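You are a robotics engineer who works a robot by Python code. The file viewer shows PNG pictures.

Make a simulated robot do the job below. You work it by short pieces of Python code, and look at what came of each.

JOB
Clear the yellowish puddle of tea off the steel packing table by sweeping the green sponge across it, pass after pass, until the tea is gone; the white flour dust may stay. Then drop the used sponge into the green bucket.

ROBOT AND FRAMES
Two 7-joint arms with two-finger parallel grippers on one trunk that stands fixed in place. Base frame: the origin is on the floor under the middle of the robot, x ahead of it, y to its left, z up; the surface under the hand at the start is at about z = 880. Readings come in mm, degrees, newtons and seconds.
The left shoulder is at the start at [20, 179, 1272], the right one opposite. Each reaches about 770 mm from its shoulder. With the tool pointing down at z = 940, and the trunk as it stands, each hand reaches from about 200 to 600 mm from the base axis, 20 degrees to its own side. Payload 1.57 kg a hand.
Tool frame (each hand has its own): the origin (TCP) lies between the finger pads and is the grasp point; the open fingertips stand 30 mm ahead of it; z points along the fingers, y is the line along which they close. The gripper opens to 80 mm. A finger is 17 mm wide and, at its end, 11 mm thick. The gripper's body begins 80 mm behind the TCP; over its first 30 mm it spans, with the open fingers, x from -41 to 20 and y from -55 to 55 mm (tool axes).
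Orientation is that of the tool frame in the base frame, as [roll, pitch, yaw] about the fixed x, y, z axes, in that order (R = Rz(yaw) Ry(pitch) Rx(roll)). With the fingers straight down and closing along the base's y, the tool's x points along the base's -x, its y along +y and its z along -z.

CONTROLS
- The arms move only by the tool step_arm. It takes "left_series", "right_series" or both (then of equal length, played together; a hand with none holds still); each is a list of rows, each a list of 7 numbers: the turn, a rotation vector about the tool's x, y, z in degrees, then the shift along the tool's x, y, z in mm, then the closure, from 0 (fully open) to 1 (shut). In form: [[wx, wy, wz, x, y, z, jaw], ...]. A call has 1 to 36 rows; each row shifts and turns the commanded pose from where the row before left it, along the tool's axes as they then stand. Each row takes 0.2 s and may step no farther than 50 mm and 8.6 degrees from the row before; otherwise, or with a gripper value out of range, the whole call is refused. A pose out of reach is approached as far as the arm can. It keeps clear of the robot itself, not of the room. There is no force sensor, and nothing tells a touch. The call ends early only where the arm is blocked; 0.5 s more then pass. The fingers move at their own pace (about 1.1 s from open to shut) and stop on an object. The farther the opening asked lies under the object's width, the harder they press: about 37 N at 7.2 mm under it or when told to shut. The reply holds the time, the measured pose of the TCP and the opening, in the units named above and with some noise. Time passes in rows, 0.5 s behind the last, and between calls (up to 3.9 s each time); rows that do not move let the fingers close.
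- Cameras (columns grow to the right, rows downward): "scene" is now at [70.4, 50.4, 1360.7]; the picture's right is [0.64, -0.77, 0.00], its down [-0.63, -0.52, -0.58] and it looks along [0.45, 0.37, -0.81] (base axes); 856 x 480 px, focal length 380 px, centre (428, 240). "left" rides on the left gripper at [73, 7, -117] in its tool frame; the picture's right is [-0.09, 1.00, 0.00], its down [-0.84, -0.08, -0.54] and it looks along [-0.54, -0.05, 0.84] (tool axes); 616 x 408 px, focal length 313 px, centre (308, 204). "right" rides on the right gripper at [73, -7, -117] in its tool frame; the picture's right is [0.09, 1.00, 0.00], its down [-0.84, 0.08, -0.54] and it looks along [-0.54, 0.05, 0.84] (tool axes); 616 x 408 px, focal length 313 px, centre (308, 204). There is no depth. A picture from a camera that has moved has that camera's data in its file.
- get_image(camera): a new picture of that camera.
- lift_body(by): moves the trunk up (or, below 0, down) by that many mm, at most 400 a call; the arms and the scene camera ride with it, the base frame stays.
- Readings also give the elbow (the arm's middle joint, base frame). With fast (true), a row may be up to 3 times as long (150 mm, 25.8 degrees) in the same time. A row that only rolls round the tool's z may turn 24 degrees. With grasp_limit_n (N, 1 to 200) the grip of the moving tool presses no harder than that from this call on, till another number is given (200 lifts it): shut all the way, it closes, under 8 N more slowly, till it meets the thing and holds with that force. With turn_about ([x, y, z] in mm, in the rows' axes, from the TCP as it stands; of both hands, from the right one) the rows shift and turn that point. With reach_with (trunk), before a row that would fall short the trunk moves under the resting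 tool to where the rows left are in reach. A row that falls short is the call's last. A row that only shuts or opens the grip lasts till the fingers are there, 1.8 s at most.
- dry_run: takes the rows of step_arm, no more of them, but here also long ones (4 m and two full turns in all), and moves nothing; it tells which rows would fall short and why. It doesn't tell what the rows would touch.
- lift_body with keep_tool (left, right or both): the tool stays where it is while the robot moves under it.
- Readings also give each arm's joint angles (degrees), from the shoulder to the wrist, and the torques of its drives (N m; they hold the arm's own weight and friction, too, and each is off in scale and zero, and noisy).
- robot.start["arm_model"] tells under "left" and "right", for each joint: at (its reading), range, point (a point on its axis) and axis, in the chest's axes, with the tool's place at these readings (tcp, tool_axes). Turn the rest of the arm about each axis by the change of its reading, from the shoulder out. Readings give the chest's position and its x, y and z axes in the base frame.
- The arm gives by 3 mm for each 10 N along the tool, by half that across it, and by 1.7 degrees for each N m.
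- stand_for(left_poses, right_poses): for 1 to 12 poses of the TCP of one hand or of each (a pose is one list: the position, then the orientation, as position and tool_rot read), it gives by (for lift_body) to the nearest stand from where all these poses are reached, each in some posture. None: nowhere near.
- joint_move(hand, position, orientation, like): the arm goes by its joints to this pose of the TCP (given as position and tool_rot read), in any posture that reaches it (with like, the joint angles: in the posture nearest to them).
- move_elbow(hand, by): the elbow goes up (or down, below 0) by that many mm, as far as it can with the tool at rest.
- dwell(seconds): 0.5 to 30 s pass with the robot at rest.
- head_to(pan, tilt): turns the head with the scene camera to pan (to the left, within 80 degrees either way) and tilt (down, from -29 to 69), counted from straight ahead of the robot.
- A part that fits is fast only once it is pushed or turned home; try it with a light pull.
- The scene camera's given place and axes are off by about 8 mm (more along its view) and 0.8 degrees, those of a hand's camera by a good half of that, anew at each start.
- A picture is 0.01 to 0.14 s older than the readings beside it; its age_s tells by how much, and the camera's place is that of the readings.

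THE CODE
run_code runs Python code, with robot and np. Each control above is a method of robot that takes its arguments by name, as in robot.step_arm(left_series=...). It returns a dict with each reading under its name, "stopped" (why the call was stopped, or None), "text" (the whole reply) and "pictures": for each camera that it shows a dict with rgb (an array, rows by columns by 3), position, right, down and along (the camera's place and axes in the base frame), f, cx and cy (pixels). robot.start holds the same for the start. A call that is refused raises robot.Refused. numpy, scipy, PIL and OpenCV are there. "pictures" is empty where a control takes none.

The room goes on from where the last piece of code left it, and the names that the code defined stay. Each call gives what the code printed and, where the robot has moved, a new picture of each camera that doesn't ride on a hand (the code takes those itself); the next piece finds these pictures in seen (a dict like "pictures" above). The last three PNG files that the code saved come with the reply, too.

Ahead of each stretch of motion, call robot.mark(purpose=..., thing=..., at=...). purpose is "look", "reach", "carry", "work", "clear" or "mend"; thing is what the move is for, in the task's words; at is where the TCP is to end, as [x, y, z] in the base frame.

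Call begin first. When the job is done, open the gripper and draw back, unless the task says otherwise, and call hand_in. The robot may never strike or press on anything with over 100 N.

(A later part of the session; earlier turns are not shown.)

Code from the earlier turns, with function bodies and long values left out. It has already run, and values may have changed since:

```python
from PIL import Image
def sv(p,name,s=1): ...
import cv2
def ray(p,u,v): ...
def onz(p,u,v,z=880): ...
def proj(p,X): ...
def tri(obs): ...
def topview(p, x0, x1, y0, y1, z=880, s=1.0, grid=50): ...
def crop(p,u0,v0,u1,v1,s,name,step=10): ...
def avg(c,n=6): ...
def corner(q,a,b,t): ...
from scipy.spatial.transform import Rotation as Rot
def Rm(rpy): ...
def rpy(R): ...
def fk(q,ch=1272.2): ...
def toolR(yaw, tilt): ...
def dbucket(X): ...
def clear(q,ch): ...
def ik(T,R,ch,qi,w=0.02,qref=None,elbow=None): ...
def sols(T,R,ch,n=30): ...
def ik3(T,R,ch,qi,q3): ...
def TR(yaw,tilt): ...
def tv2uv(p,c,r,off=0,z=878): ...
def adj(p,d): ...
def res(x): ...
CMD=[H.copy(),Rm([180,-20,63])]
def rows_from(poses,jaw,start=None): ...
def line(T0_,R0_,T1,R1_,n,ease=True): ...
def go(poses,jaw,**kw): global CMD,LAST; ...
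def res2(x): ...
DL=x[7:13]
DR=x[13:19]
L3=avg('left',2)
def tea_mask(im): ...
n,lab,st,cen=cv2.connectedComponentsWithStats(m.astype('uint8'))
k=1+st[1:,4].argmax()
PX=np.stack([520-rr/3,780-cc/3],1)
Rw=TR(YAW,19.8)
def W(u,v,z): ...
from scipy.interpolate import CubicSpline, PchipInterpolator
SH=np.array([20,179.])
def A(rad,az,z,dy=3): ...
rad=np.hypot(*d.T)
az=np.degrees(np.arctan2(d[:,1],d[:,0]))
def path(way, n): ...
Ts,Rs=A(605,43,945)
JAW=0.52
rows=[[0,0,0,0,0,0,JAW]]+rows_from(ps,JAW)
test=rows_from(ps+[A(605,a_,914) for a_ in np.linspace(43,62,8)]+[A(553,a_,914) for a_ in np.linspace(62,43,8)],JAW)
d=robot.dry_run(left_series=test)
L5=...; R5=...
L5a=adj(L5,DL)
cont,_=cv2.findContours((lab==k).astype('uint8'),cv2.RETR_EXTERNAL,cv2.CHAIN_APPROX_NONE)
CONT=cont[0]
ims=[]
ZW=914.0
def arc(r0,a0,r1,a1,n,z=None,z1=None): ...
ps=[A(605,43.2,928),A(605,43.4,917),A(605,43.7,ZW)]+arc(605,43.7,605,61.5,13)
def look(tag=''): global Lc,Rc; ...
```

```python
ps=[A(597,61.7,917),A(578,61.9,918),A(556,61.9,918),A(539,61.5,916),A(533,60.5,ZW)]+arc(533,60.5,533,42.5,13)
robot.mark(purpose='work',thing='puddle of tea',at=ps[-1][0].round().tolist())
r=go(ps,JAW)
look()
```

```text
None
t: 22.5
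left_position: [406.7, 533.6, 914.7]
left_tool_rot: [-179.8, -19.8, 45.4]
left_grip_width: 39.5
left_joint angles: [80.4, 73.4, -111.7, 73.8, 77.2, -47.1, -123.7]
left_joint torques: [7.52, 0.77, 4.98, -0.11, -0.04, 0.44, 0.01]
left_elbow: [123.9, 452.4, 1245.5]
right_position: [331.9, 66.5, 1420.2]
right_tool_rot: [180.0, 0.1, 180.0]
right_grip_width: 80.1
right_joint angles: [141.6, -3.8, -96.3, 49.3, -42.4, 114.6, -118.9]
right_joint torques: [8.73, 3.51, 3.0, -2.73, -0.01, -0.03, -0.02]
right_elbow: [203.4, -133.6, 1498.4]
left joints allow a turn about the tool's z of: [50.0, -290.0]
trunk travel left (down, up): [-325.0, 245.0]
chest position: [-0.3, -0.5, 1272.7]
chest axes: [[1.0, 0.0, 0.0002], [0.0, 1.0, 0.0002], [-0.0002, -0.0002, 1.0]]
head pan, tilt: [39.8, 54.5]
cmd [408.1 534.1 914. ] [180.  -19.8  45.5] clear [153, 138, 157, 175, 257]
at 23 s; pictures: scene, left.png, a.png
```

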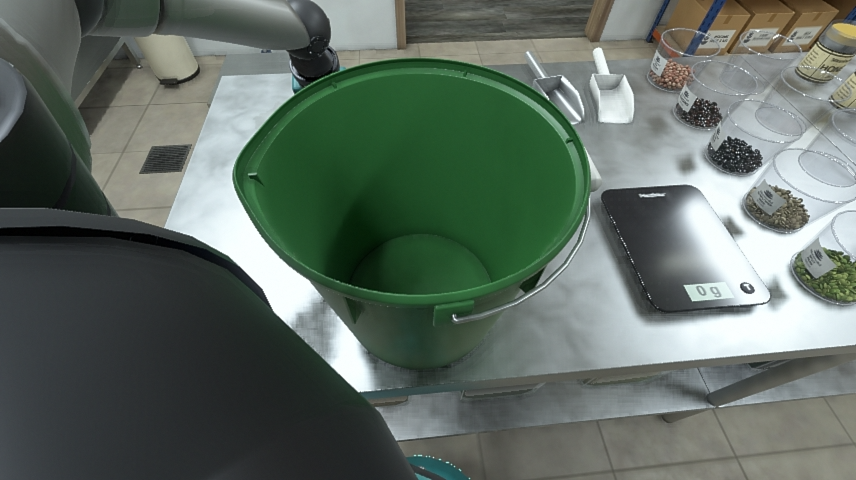

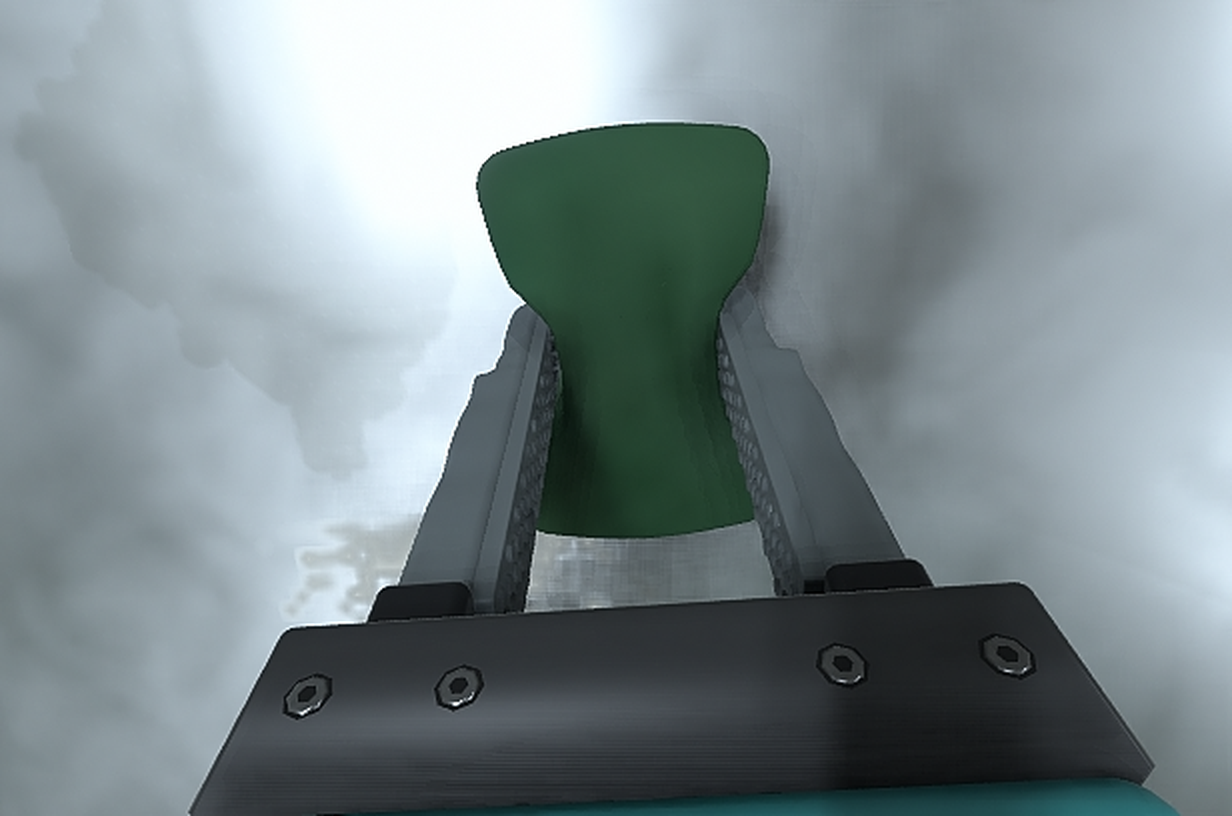

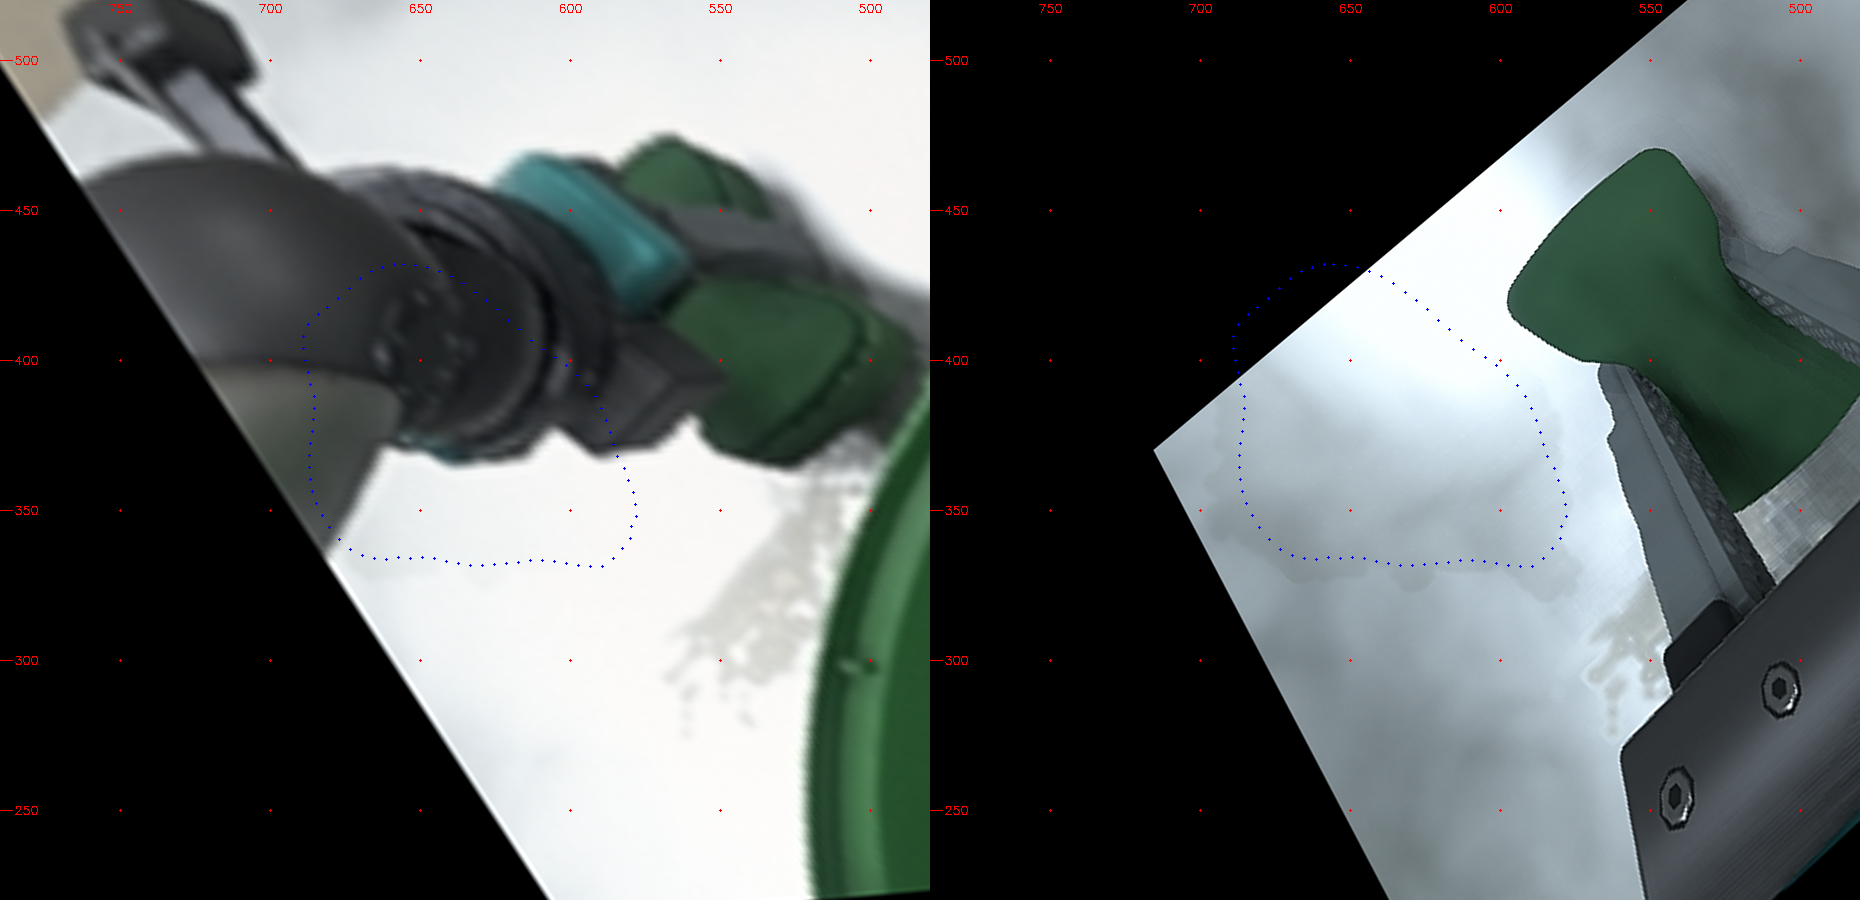

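```python
ps=[A(542,42.3,917),A(563,42.2,918),A(586,42.4,918),A(604,43,916),A(611,44,913.5)]+arc(611,44,611,61,13,z=913.5)
d=robot.dry_run(left_series=rows_from(ps,JAW));print(d['text'])
if 'every row is in reach' in d['text']:
    robot.mark(purpose='work',thing='puddle of tea',at=ps[-1][0].round().tolist())
    Lprev=Lc
    r=go(ps,JAW)
    look()
```

```text
every row is in reach
None
t: 26.5
left_position: [312.7, 706.6, 915.2]
left_tool_rot: [179.7, -19.6, 64.0]
left_grip_width: 39.5
left_joint angles: [59.7, 70.0, -93.6, 28.0, 107.6, -47.7, -159.0]
left_joint torques: [4.97, 6.82, 2.11, -2.15, -0.41, 0.09, -0.01]
left_elbow: [128.5, 441.2, 1210.9]
right_position: [332.3, 66.3, 1420.1]
right_tool_rot: [180.0, 0.0, 180.0]
right_grip_width: 80.1
right_joint angles: [141.5, -3.8, -96.3, 49.3, -42.4, 114.6, -118.9]
right_joint torques: [8.82, 3.66, 2.73, -2.52, 0.02, 0.01, 0.02]
right_elbow: [203.4, -133.6, 1498.4]
left joints allow a turn about the tool's z of: [10.0, -340.0]
trunk travel left (down, up): [-325.0, 245.0]
chest position: [0.0, -0.6, 1272.7]
chest axes: [[1.0, 0.0, -0.0001], [0.0, 1.0, 0.0003], [0.0001, -0.0003, 1.0]]
head pan, tilt: [39.8, 54.5]
cmd [313.2 707.1 913.5] [180.  -19.8  64. ] clear [138, 175, 300, 147, 399]
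at 27 s; pictures: scene, left.png, a.png
```

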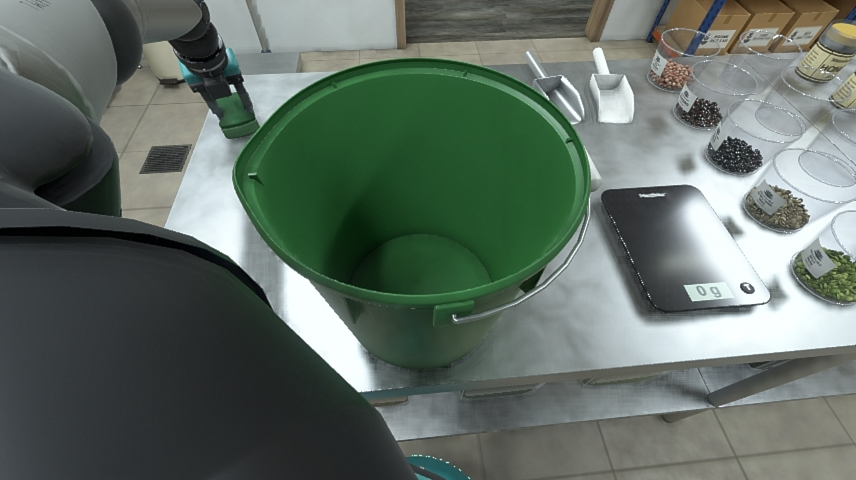

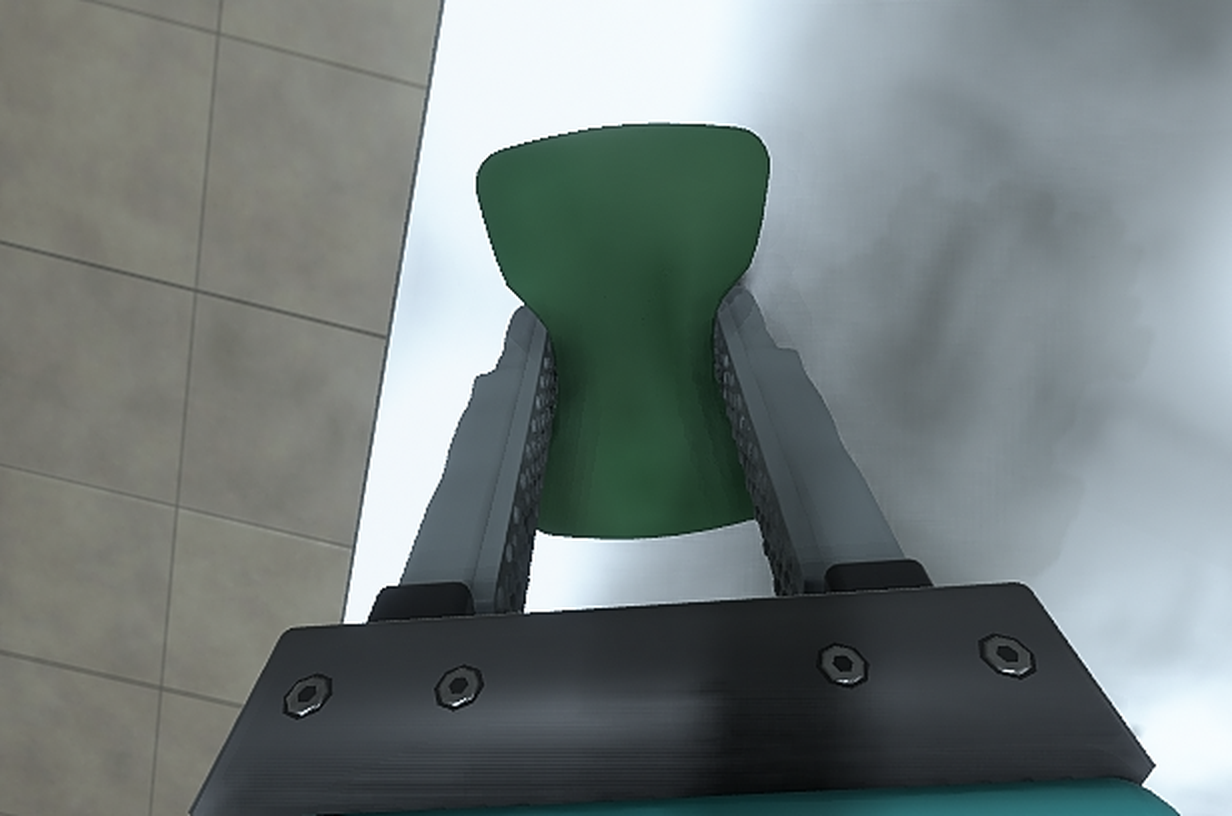

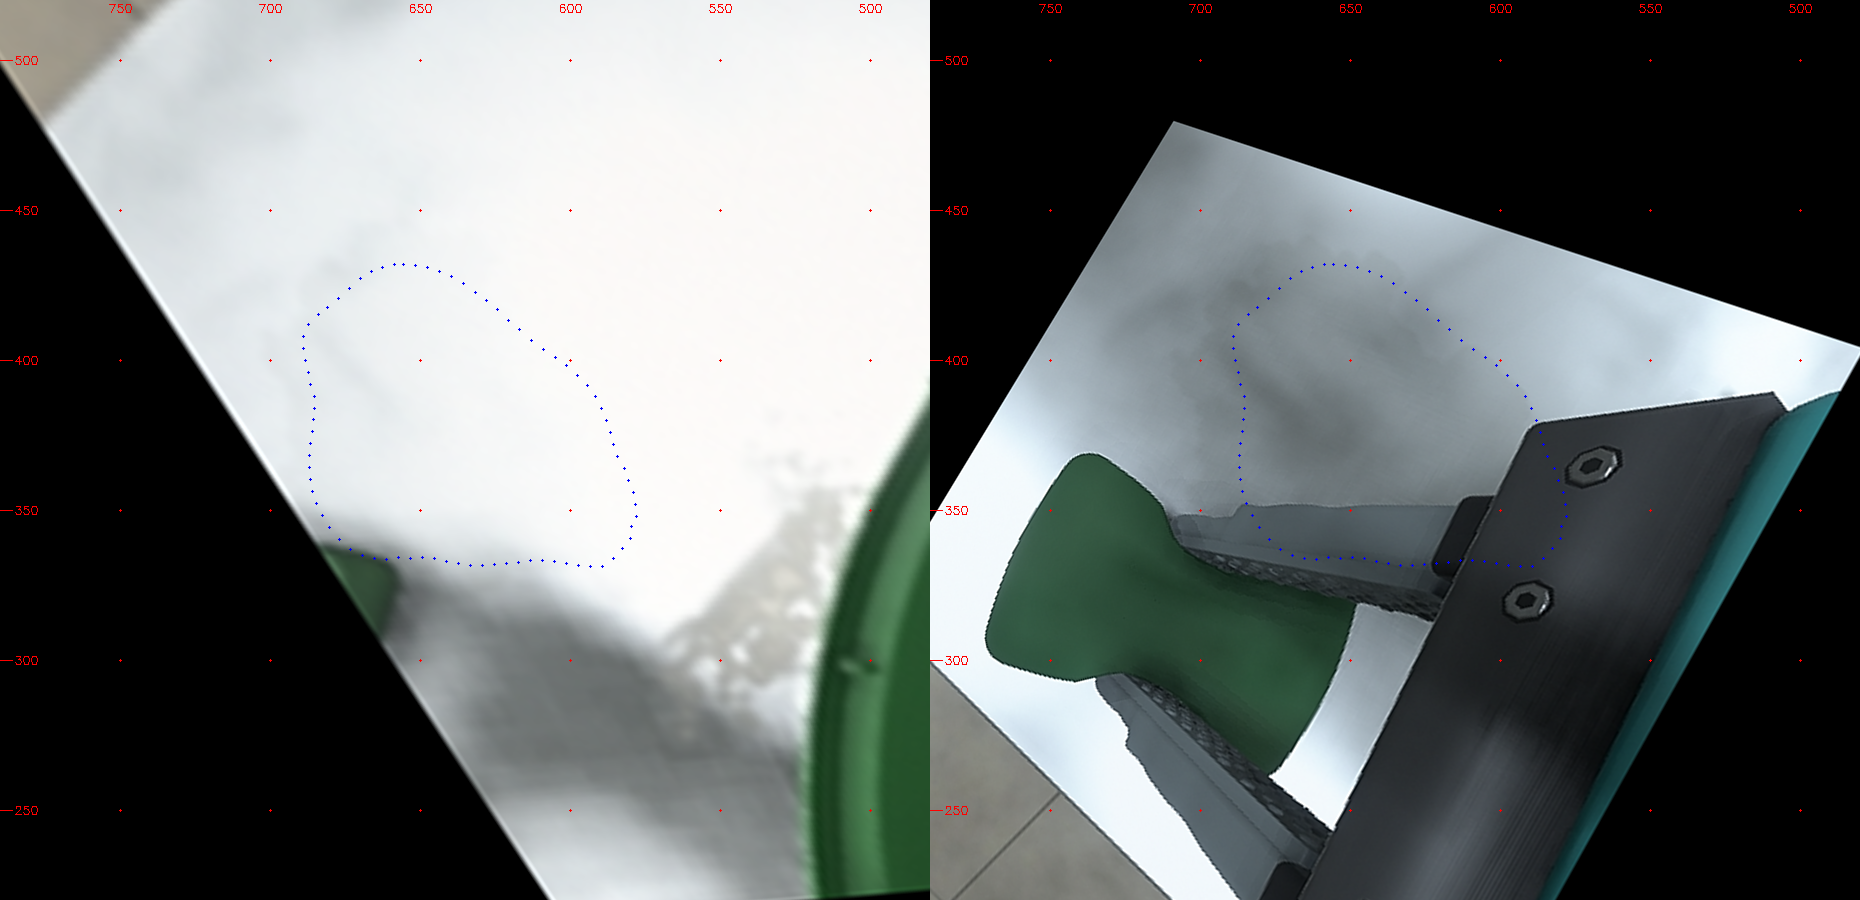

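```python
ps=[A(603,61.3,917),A(583,61.5,918),A(561,61.5,918),A(544,61,916),A(538,60,913.5)]+arc(538,60,538,43,12,z=913.5)
robot.mark(purpose='work',thing='puddle of tea',at=ps[-1][0].round().tolist())
up=[A(540,42.6,924),A(544,42.2,950),A(548,42,985),A(550,42,1015),A(551,42,1030)]
r=go(ps+up,JAW)
look()
```

```text
None
t: 31.4
left_position: [424.0, 543.8, 1031.9]
left_tool_rot: [179.8, -19.6, 45.1]
left_grip_width: 39.4
left_joint angles: [80.9, 77.9, -88.1, 76.2, 75.5, -68.6, -133.2]
left_joint torques: [7.63, 1.52, 6.15, -0.23, -0.3, 0.43, -0.05]
left_elbow: [107.6, 456.3, 1262.7]
right_position: [332.6, 64.5, 1420.1]
right_tool_rot: [180.0, 0.0, 180.0]
right_grip_width: 80.1
right_joint angles: [141.4, -3.6, -96.3, 50.0, -42.3, 114.3, -118.6]
right_joint torques: [8.83, 3.45, 2.77, -2.72, 0.0, -0.04, 0.03]
right_elbow: [203.1, -131.1, 1500.2]
left joints allow a turn about the tool's z of: [40.0, -300.0]
trunk travel left (down, up): [-327.0, 243.0]
chest position: [1.5, 0.6, 1275.8]
chest axes: [[1.0, 0.0, 0.0], [0.0, 1.0, 0.0], [0.0, 0.0, 1.0]]
head pan, tilt: [39.8, 54.5]
cmd [ 424.5  542.7 1030. ] [180.  -19.8  45. ] clear [161, 181, 193, 198, 266]
at 31 s; pictures: scene, left.png, a.png
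```

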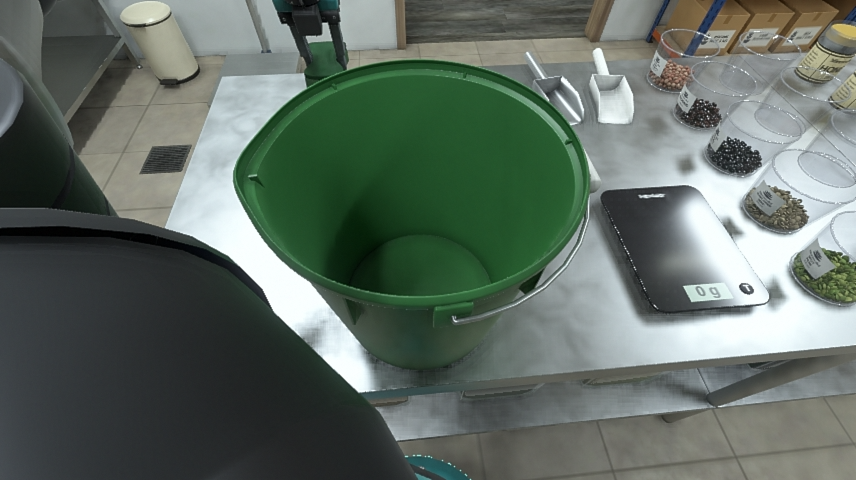

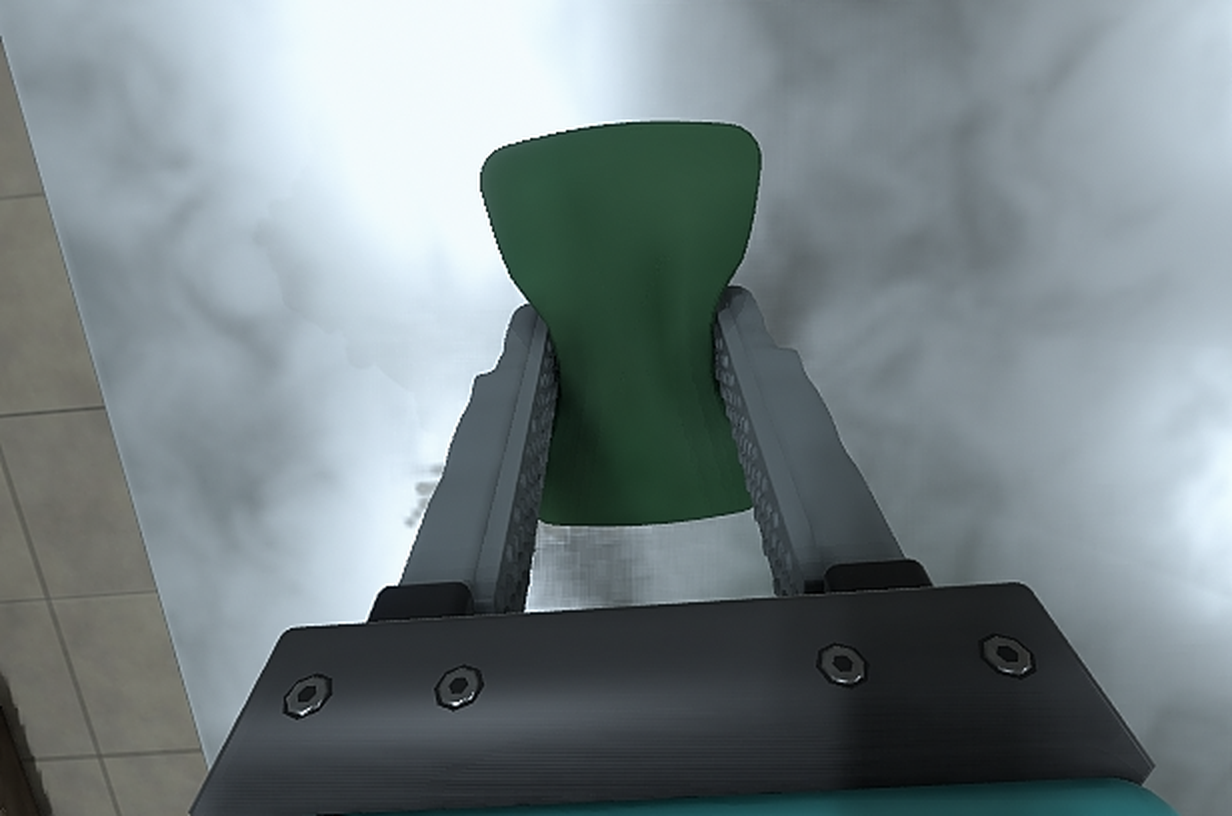

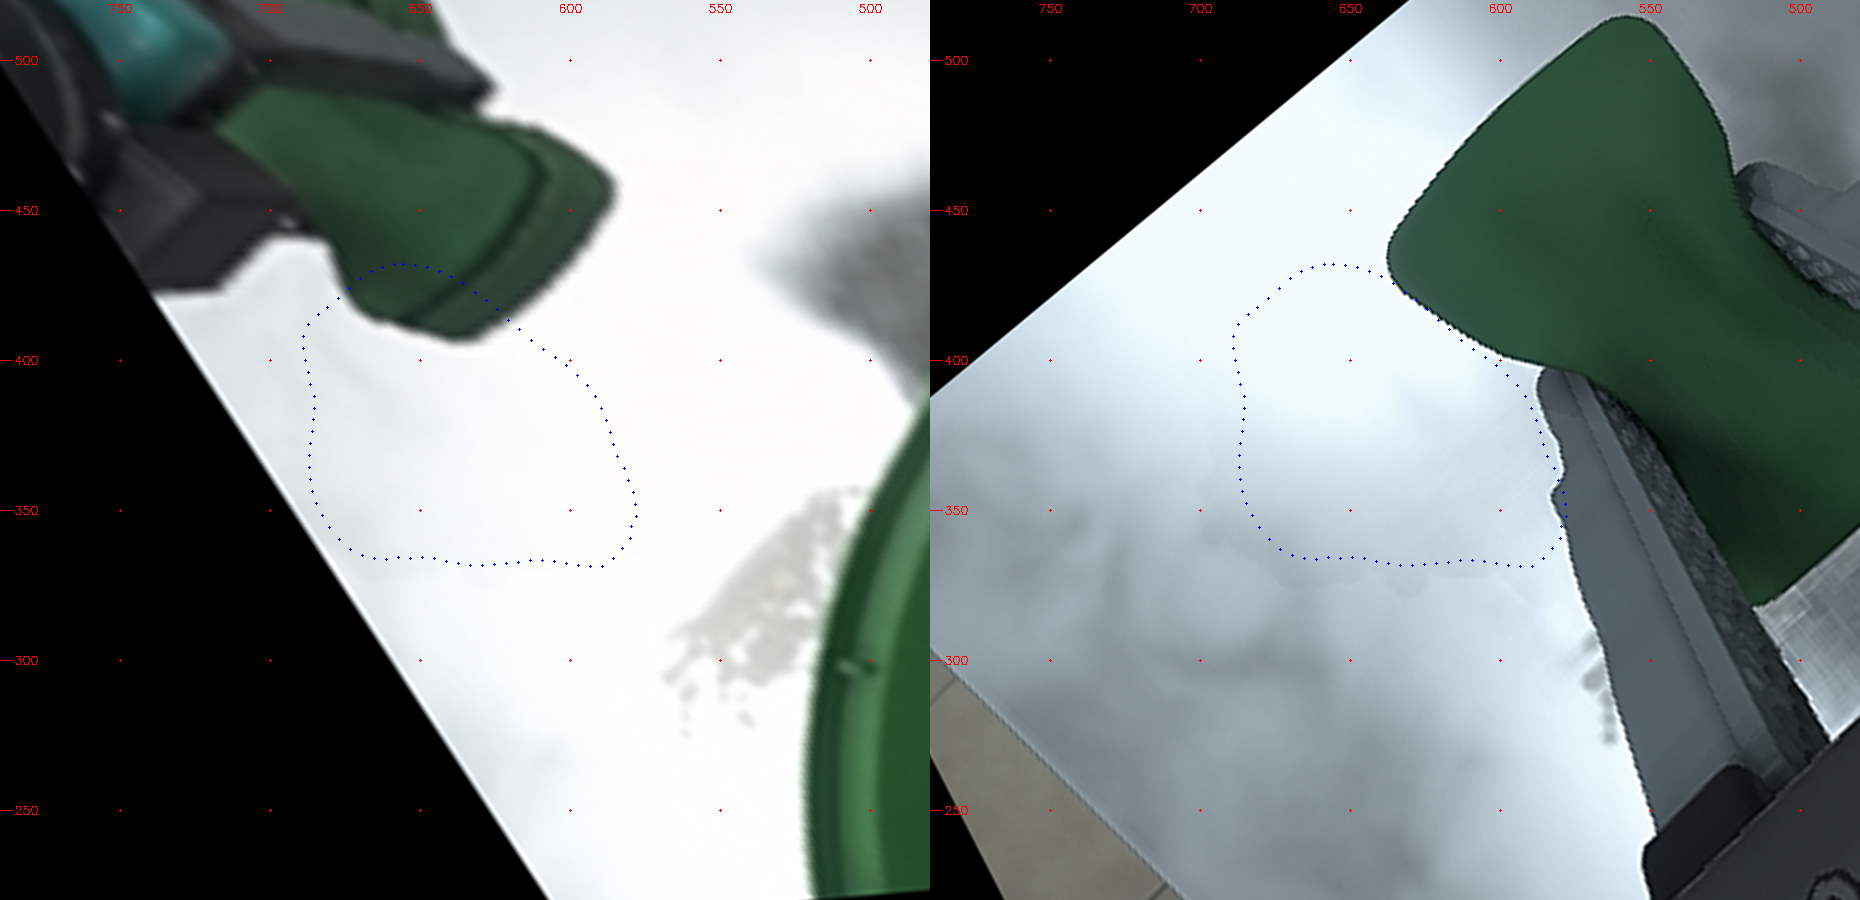

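```python
def yel(p):
    t=topview(p,200,520,460,820,z=879,s=2.5,grid=0).astype(float)
    y=((t[...,0]+t[...,1])/2-t[...,2])/(t.mean(2)+1)
    y=cv2.GaussianBlur(y,(0,0),1.5)
    return cv2.applyColorMap(np.clip((y+0.12)/0.3*255,0,255).astype('uint8'),cv2.COLORMAP_JET)[...,::-1]
Image.fromarray(np.hstack([yel(L5a),yel(adj(Lc,DL))])).save('a.png')
way=[(*CMD[0],45,19.8),(415,520,1120,44,17),(385,455,1200,42,11),(330,345,1222,38,2),(280,250,1205,33,-5),(268,226,1165,31,-7),(267,224,1130,31,-7)]
psb=path(way,17)
q=np.array(LAST['left_joint angles'])
for T,R in psb:
    q,e=ik(T,R,1275,q,w=0.02)
    c=T+R[:,2]*22
    sp=np.array([c+R@Rot.from_euler('y',0).as_matrix()@np.array([a*50,b*34,h]) for a in(-1,0,1) for b in(-1,0,1) for h in(-25,0,32)])
    print(T.round(),q.round(),round(e,1),clear(q,1275),round(dbucket(sp).min()))
rows=rows_from(psb,JAW);print(max(np.linalg.norm(x[3:6]) for x in rows))
print(robot.dry_run(left_series=rows)['text'])
```

```text
[ 424.  541. 1048.] [  83.   78.  -87.   77.   75.  -72. -133.] 0.0 [161, 187, 196, 201, 266] 192
[ 422.  536. 1070.] [  86.   79.  -86.   78.   76.  -76. -134.] 0.0 [162, 196, 200, 205, 268] 184
[ 419.  529. 1095.] [  88.   79.  -84.   80.   76.  -81. -134.] 0.0 [163, 205, 201, 209, 269] 172
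[ 415.  520. 1121.] [  91.   79.  -82.   81.   77.  -87. -134.] 0.0 [163, 215, 200, 212, 272] 158
[ 408.  504. 1150.] [  95.   78.  -81.   83.   78.  -94. -134.] 0.0 [164, 223, 198, 216, 274] 139
[ 398.  482. 1180.] [  98.   78.  -79.   86.   80. -101. -132.] 0.0 [164, 230, 197, 219, 274] 119
[ 385.  455. 1200.] [ 101.   77.  -77.   90.   83. -107. -128.] 0.0 [165, 234, 192, 222, 269] 94
[ 370.  424. 1210.] [ 102.   77.  -76.   95.   87. -111. -123.] 0.0 [165, 235, 182, 223, 256] 58
[ 352.  388. 1218.] [ 104.   77.  -76.  100.   93. -114. -116.] 0.0 [165, 236, 173, 225, 240] 28
[ 334.  353. 1222.] [ 111.   76.  -83.  106.  101. -114. -110.] 0.0 [166, 240, 168, 231, 225] 31
[ 316.  318. 1221.] [ 111.   75.  -82.  112.  106. -114. -103.] 0.0 [166, 238, 166, 231, 210] 32
[ 298.  285. 1216.] [ 111.   74.  -82.  117.  111. -112.  -97.] 0.0 [166, 235, 167, 230, 196] 25
[ 284.  258. 1208.] [ 110.   73.  -82.  121.  115. -110.  -92.] 0.0 [166, 230, 170, 228, 184] 29
[ 274.  238. 1194.] [ 109.   72.  -83.  125.  116. -107.  -90.] 0.0 [165, 223, 168, 224, 169] 46
[ 268.  227. 1169.] [ 106.   72.  -85.  128.  114. -103.  -89.] 0.0 [165, 209, 155, 218, 144] 56
[ 267.  225. 1148.] [ 104.   73.  -86.  130.  111. -100.  -89.] 0.0 [164, 197, 142, 215, 125] 55
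[ 267.  224. 1130.] [101.  73. -88. 132. 108. -97. -89.] 0.0 [163, 185, 132, 211, 108] 53
40.64645333357145
every row is in reach
at 31 s; pictures: scene, a.png
```

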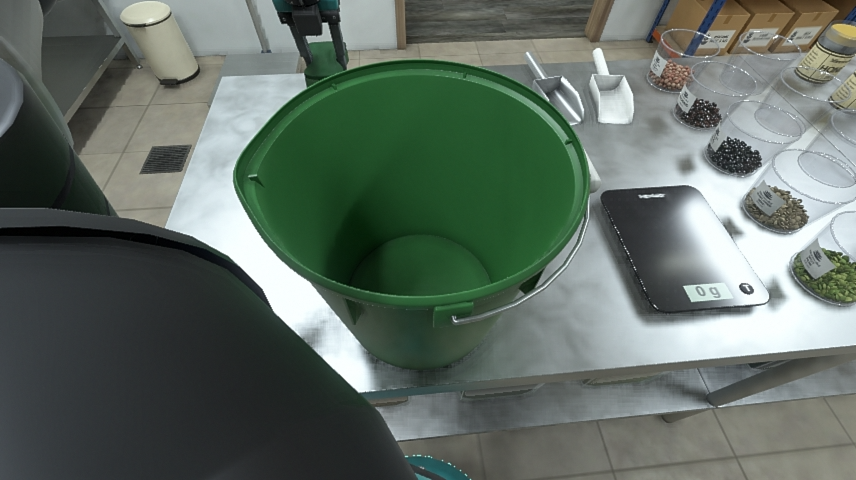

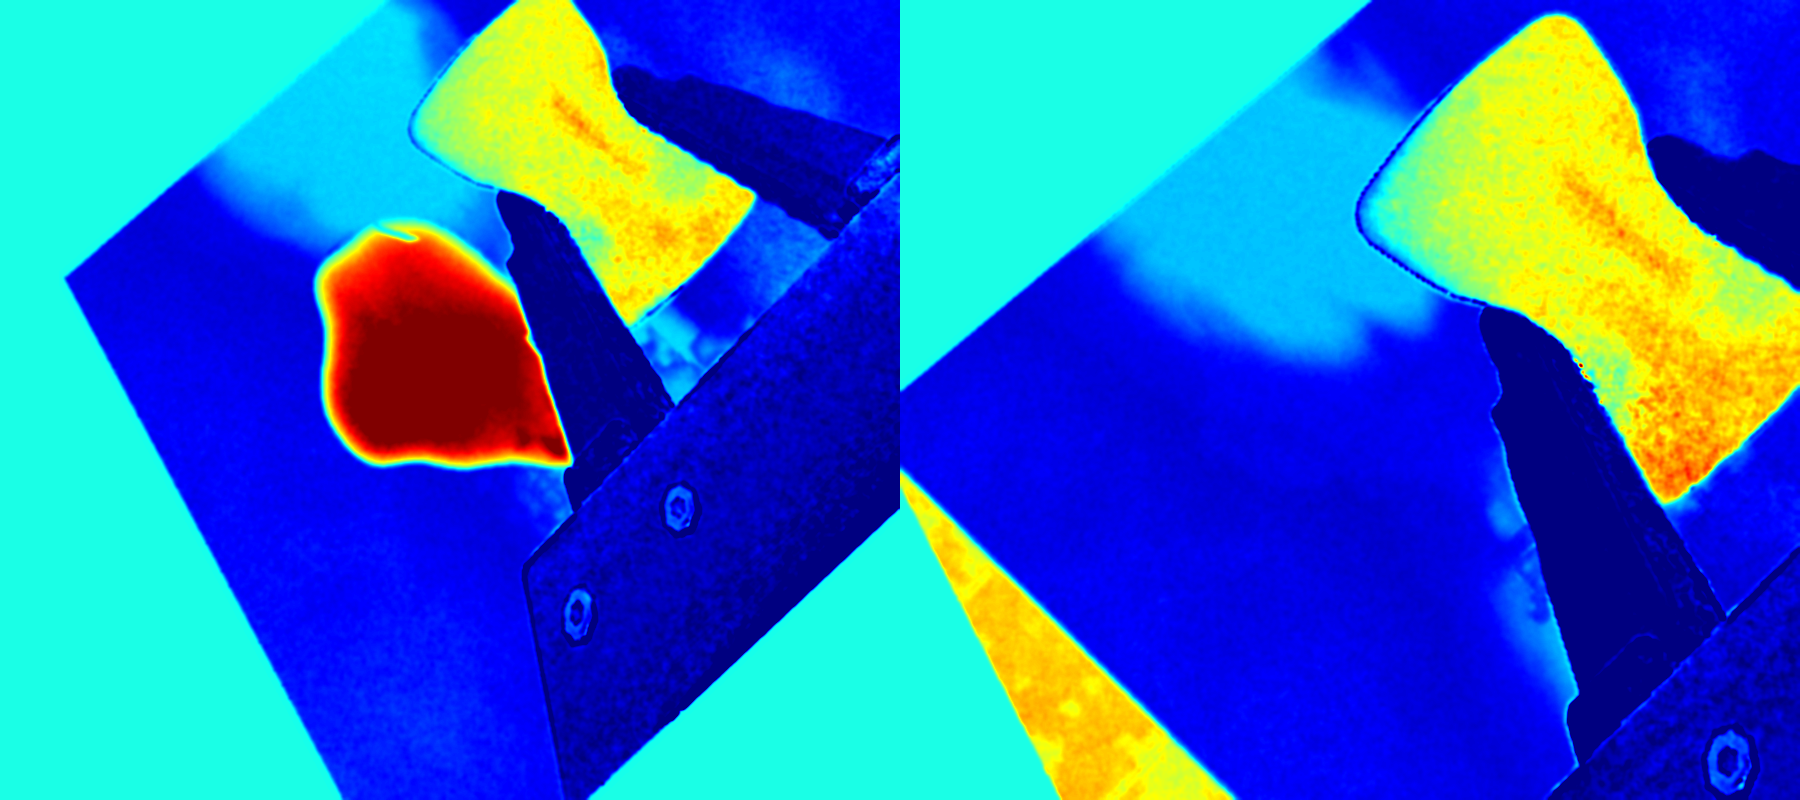

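```python
way=[(*CMD[0],45,19.8),(415,520,1115,44,20),(385,455,1195,42,20),(335,350,1218,38,15),(288,258,1200,33,5),(273,231,1160,31,-2),(271,228,1125,31,-3)]
psb=path(way,17)
q=np.array(LAST['left_joint angles']);ok=True
for T,R in psb:
    q,e=ik(T,R,1275,q,w=0.02)
    Rs_=R@Rot.from_euler('y',-19.8,degrees=True).as_matrix()
    Rs_=Rs_ if abs((Rw@Rot.from_euler('y',-19.8,degrees=True).as_matrix())[2,2])>0.999 else R@Rot.from_euler('y',19.8,degrees=True).as_matrix()
    sp=np.array([T+Rs_@np.array([7+a*47,b*33,h]) for a in(-1,-.5,0,.5,1) for b in(-1,0,1) for h in(8,39)])
    c=round(dbucket(sp).min());ok&=c>25 and e<1
    print(T.round(),q.round(),round(e,1),clear(q,1275),c)
d=robot.dry_run(left_series=rows_from(psb,JAW));print(d['text'])
if ok and 'every row is in reach' in d['text']:
    robot.mark(purpose='carry',thing='used sponge',at=psb[-1][0].round().tolist())
    r=go(psb,JAW)
    Lc=avg('left',2);Rc=avg('right',3);sv(Lc,'left.png',2);sv(Rc,'right.png',2)
```

```text
[ 424.  540. 1048.] [  83.   78.  -87.   78.   75.  -72. -133.] 0.0 [161, 186, 194, 201, 265] 199
[ 422.  536. 1069.] [  85.   79.  -86.   80.   75.  -75. -133.] 0.0 [162, 194, 196, 206, 264] 191
[ 419.  529. 1093.] [  88.   80.  -84.   83.   75.  -80. -132.] 0.0 [163, 202, 196, 212, 264] 180
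[ 414.  519. 1118.] [  90.   81.  -83.   85.   75.  -84. -132.] 0.0 [164, 211, 194, 216, 264] 165
[ 407.  503. 1147.] [  94.   81.  -81.   89.   75.  -90. -130.] 0.0 [165, 220, 190, 221, 264] 146
[ 397.  481. 1175.] [  97.   82.  -79.   94.   76.  -96. -127.] 0.0 [166, 227, 185, 226, 262] 122
[ 385.  455. 1195.] [  99.   82.  -77.  100.   78. -101. -124.] 0.0 [166, 231, 178, 229, 256] 95
[ 371.  425. 1206.] [ 100.   82.  -76.  106.   80. -105. -119.] 0.0 [166, 232, 168, 231, 245] 67
[ 354.  390. 1214.] [ 102.   81.  -74.  112.   85. -109. -113.] 0.0 [166, 233, 162, 231, 235] 46
[ 337.  355. 1218.] [ 103.   79.  -73.  117.   91. -111. -106.] 0.0 [166, 232, 160, 230, 225] 45
[ 320.  321. 1216.] [ 104.   78.  -73.  122.   96. -112. -100.] 0.0 [165, 230, 161, 228, 214] 40
[ 304.  288. 1210.] [ 104.   76.  -73.  126.  102. -112.  -94.] 0.0 [165, 226, 164, 225, 203] 27
[ 290.  262. 1202.] [ 103.   74.  -73.  128.  106. -110.  -90.] 0.0 [164, 221, 167, 221, 191] 25
[ 280.  243. 1186.] [ 101.   73.  -74.  130.  109. -108.  -88.] 0.0 [163, 213, 163, 215, 173] 44
[ 273.  232. 1163.] [  98.   73.  -76.  132.  108. -104.  -87.] 0.0 [162, 199, 151, 209, 146] 50
[ 272.  229. 1143.] [  95.   73.  -78.  133.  106. -102.  -87.] 0.0 [161, 188, 139, 206, 126] 51
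[ 271.  228. 1125.] [ 93.  74. -79. 134. 103. -99. -88.] 0.0 [161, 177, 129, 203, 109] 49
every row is in reach
at 31 s; pictures: scene
```

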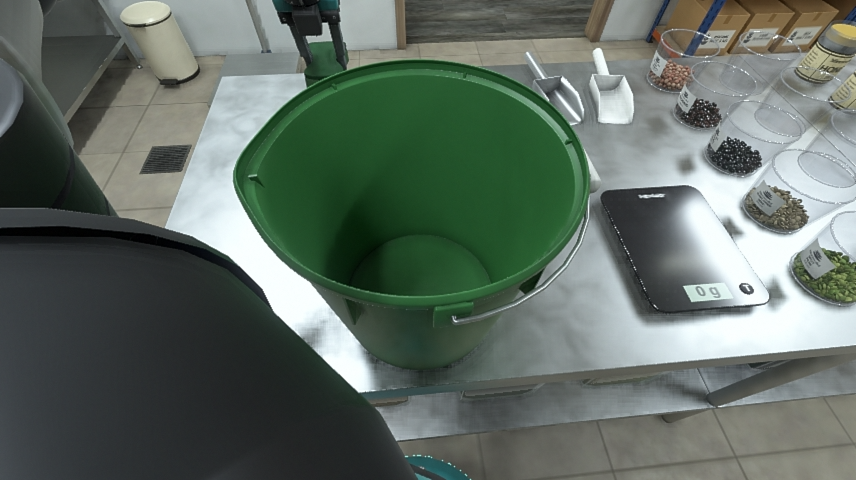

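```python
way=[(*CMD[0],45,19.8),(415,520,1115,44,20),(385,455,1195,42,20),(335,350,1220,38,17),(286,254,1208,33,8),(273,231,1163,31,0),(271,228,1125,31,-3)]
psb=path(way,18)
d=robot.dry_run(left_series=rows_from(psb,JAW));print(d['text'])
if 'every row is in reach' in d['text']:
    robot.mark(purpose='carry',thing='used sponge',at=psb[-1][0].round().tolist())
    r=go(psb,JAW)
    Lc=avg('left',2);Rc=avg('right',3);sv(Lc,'left.png',2);sv(Rc,'right.png',2)
```

```text
every row is in reach
None
t: 35.4
left_position: [271.2, 225.5, 1125.7]
left_tool_rot: [179.9, 3.0, 31.0]
left_grip_width: 39.4
left_joint angles: [91.5, 73.6, -77.5, 133.9, 103.1, -99.5, -87.2]
left_joint torques: [6.72, 0.43, 5.21, -0.62, -0.18, 0.21, -0.02]
left_elbow: [128.9, 450.7, 1284.7]
right_position: [332.5, 64.5, 1420.2]
right_tool_rot: [180.0, 0.0, 180.0]
right_grip_width: 80.1
right_joint angles: [141.4, -3.4, -96.3, 50.4, -42.3, 114.0, -118.5]
right_joint torques: [8.67, 3.83, 3.23, -2.72, 0.01, -0.02, 0.02]
right_elbow: [203.6, -133.6, 1503.1]
left joints allow a turn about the tool's z of: [80.0, -260.0]
trunk travel left (down, up): [-327.0, 243.0]
chest position: [-0.0, -0.1, 1276.2]
chest axes: [[1.0, 0.0, 0.0001], [0.0, 1.0, 0.0], [-0.0001, 0.0, 1.0]]
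head pan, tilt: [39.8, 54.5]
cmd [ 271.  228. 1125.] [180.   3.  31.] clear [161, 176, 130, 202, 110]
at 35 s; pictures: scene, left.png, right.png
```

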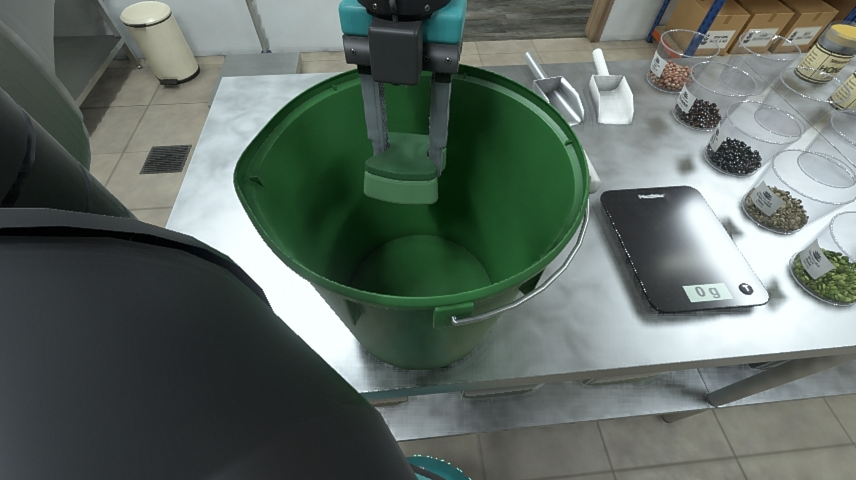

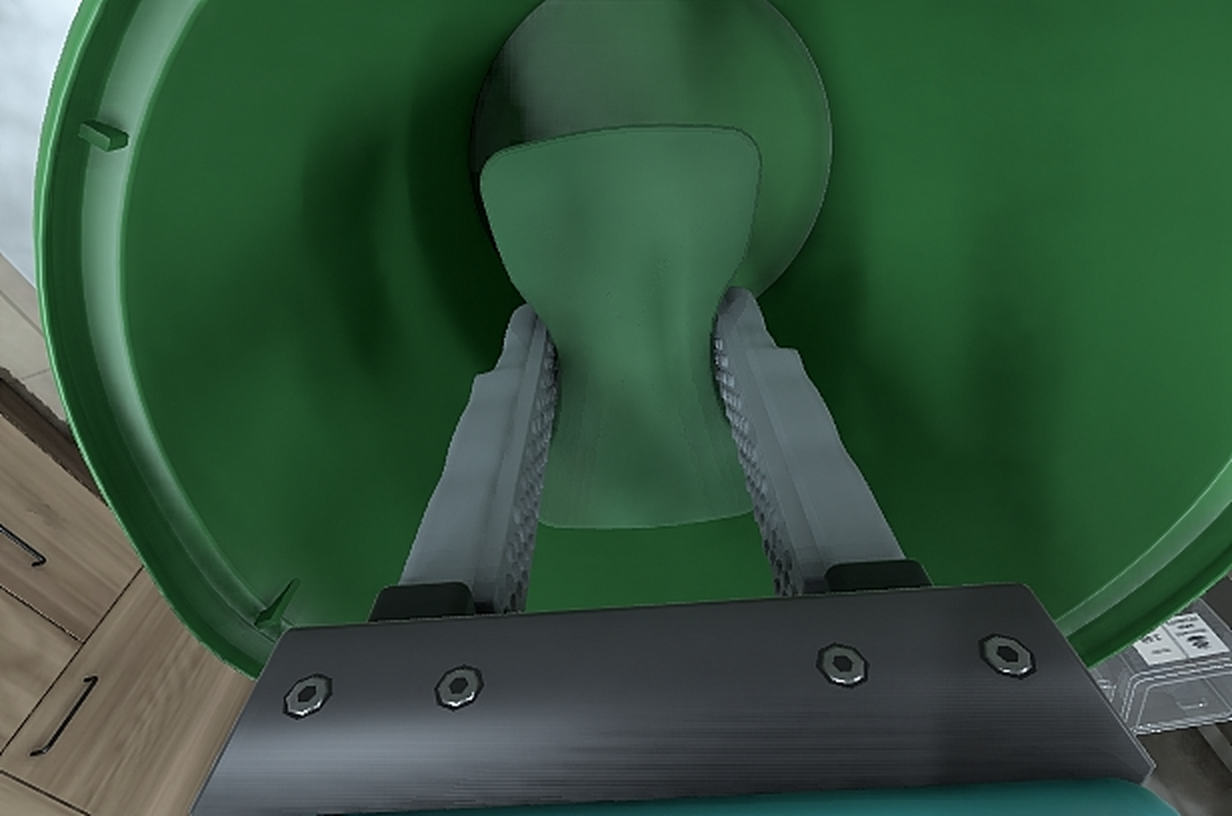

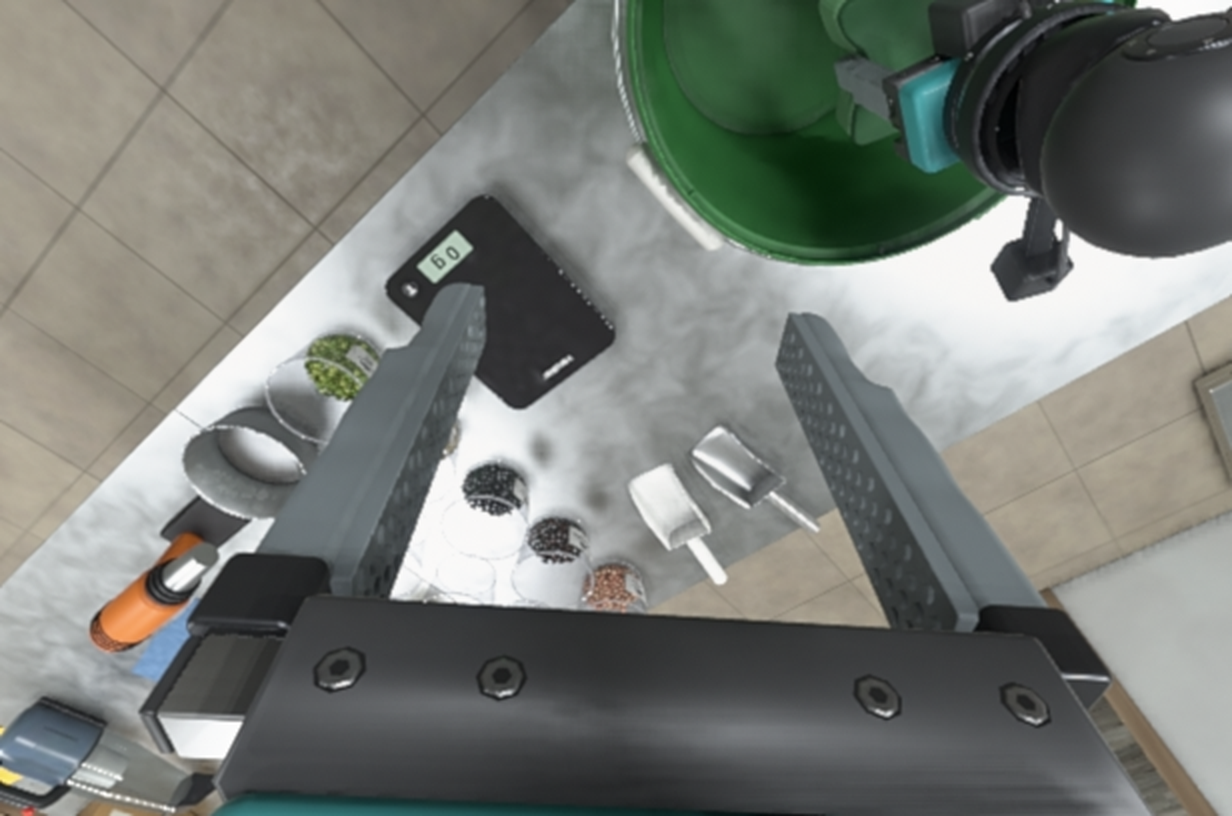

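```python
psc=path([(*CMD[0],31,-3),(277,236,1180,32,4),(310,290,1222,36,17),(380,400,1235,44,27)],9)
d=robot.dry_run(left_series=rows_from(psc,0));print(d['text'],max(np.linalg.norm(x[3:6]) for x in rows_from(psc,0)),max(np.linalg.norm(x[:3]) for x in rows_from(psc,0)))
if 'every row is in reach' in d['text']:
    robot.mark(purpose='clear',thing='used sponge',at=psc[-1][0].round().tolist())
    r=robot.step_arm(left_series=[[0,0,0,0,0,0,0]]);print(r['left_grip_width'])
    Ld=avg('left',1);sv(Ld,'b.png',1)
    r=go(psc,0)
    Lc=avg('left',3);Rc=avg('right',3);sv(Lc,'left.png',2);sv(Rc,'right.png',2)
```

```text
every row is in reach 39.756698644022585 7.0903248383288044
79.5
None
t: 38.6
left_position: [379.1, 399.0, 1235.4]
left_tool_rot: [179.8, -26.8, 44.1]
left_grip_width: 79.5
left_joint angles: [103.1, 78.1, -74.1, 111.9, 76.2, -108.6, -109.2]
left_joint torques: [6.79, -1.27, 5.65, -0.34, -0.57, 0.28, 0.03]
left_elbow: [101.4, 458.9, 1302.8]
right_position: [332.5, 64.4, 1420.2]
right_tool_rot: [180.0, 0.0, 180.0]
right_grip_width: 80.1
right_joint angles: [141.6, -3.9, -96.3, 49.1, -42.4, 114.7, -118.9]
right_joint torques: [8.7, 3.18, 2.92, -2.92, 0.03, -0.02, 0.01]
right_elbow: [201.4, -133.8, 1499.1]
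left joints allow a turn about the tool's z of: [60.0, -280.0]
trunk travel left (down, up): [-327.0, 243.0]
chest position: [-0.3, 0.2, 1274.1]
chest axes: [[1.0, 0.0, 0.0001], [0.0, 1.0, 0.0], [-0.0001, 0.0, 1.0]]
head pan, tilt: [39.8, 54.5]
cmd [ 380.  400. 1235.] [180. -27.  44.] clear [165, 232, 180, 227, 258]
at 39 s; pictures: scene, b.png, left.png, right.png
```

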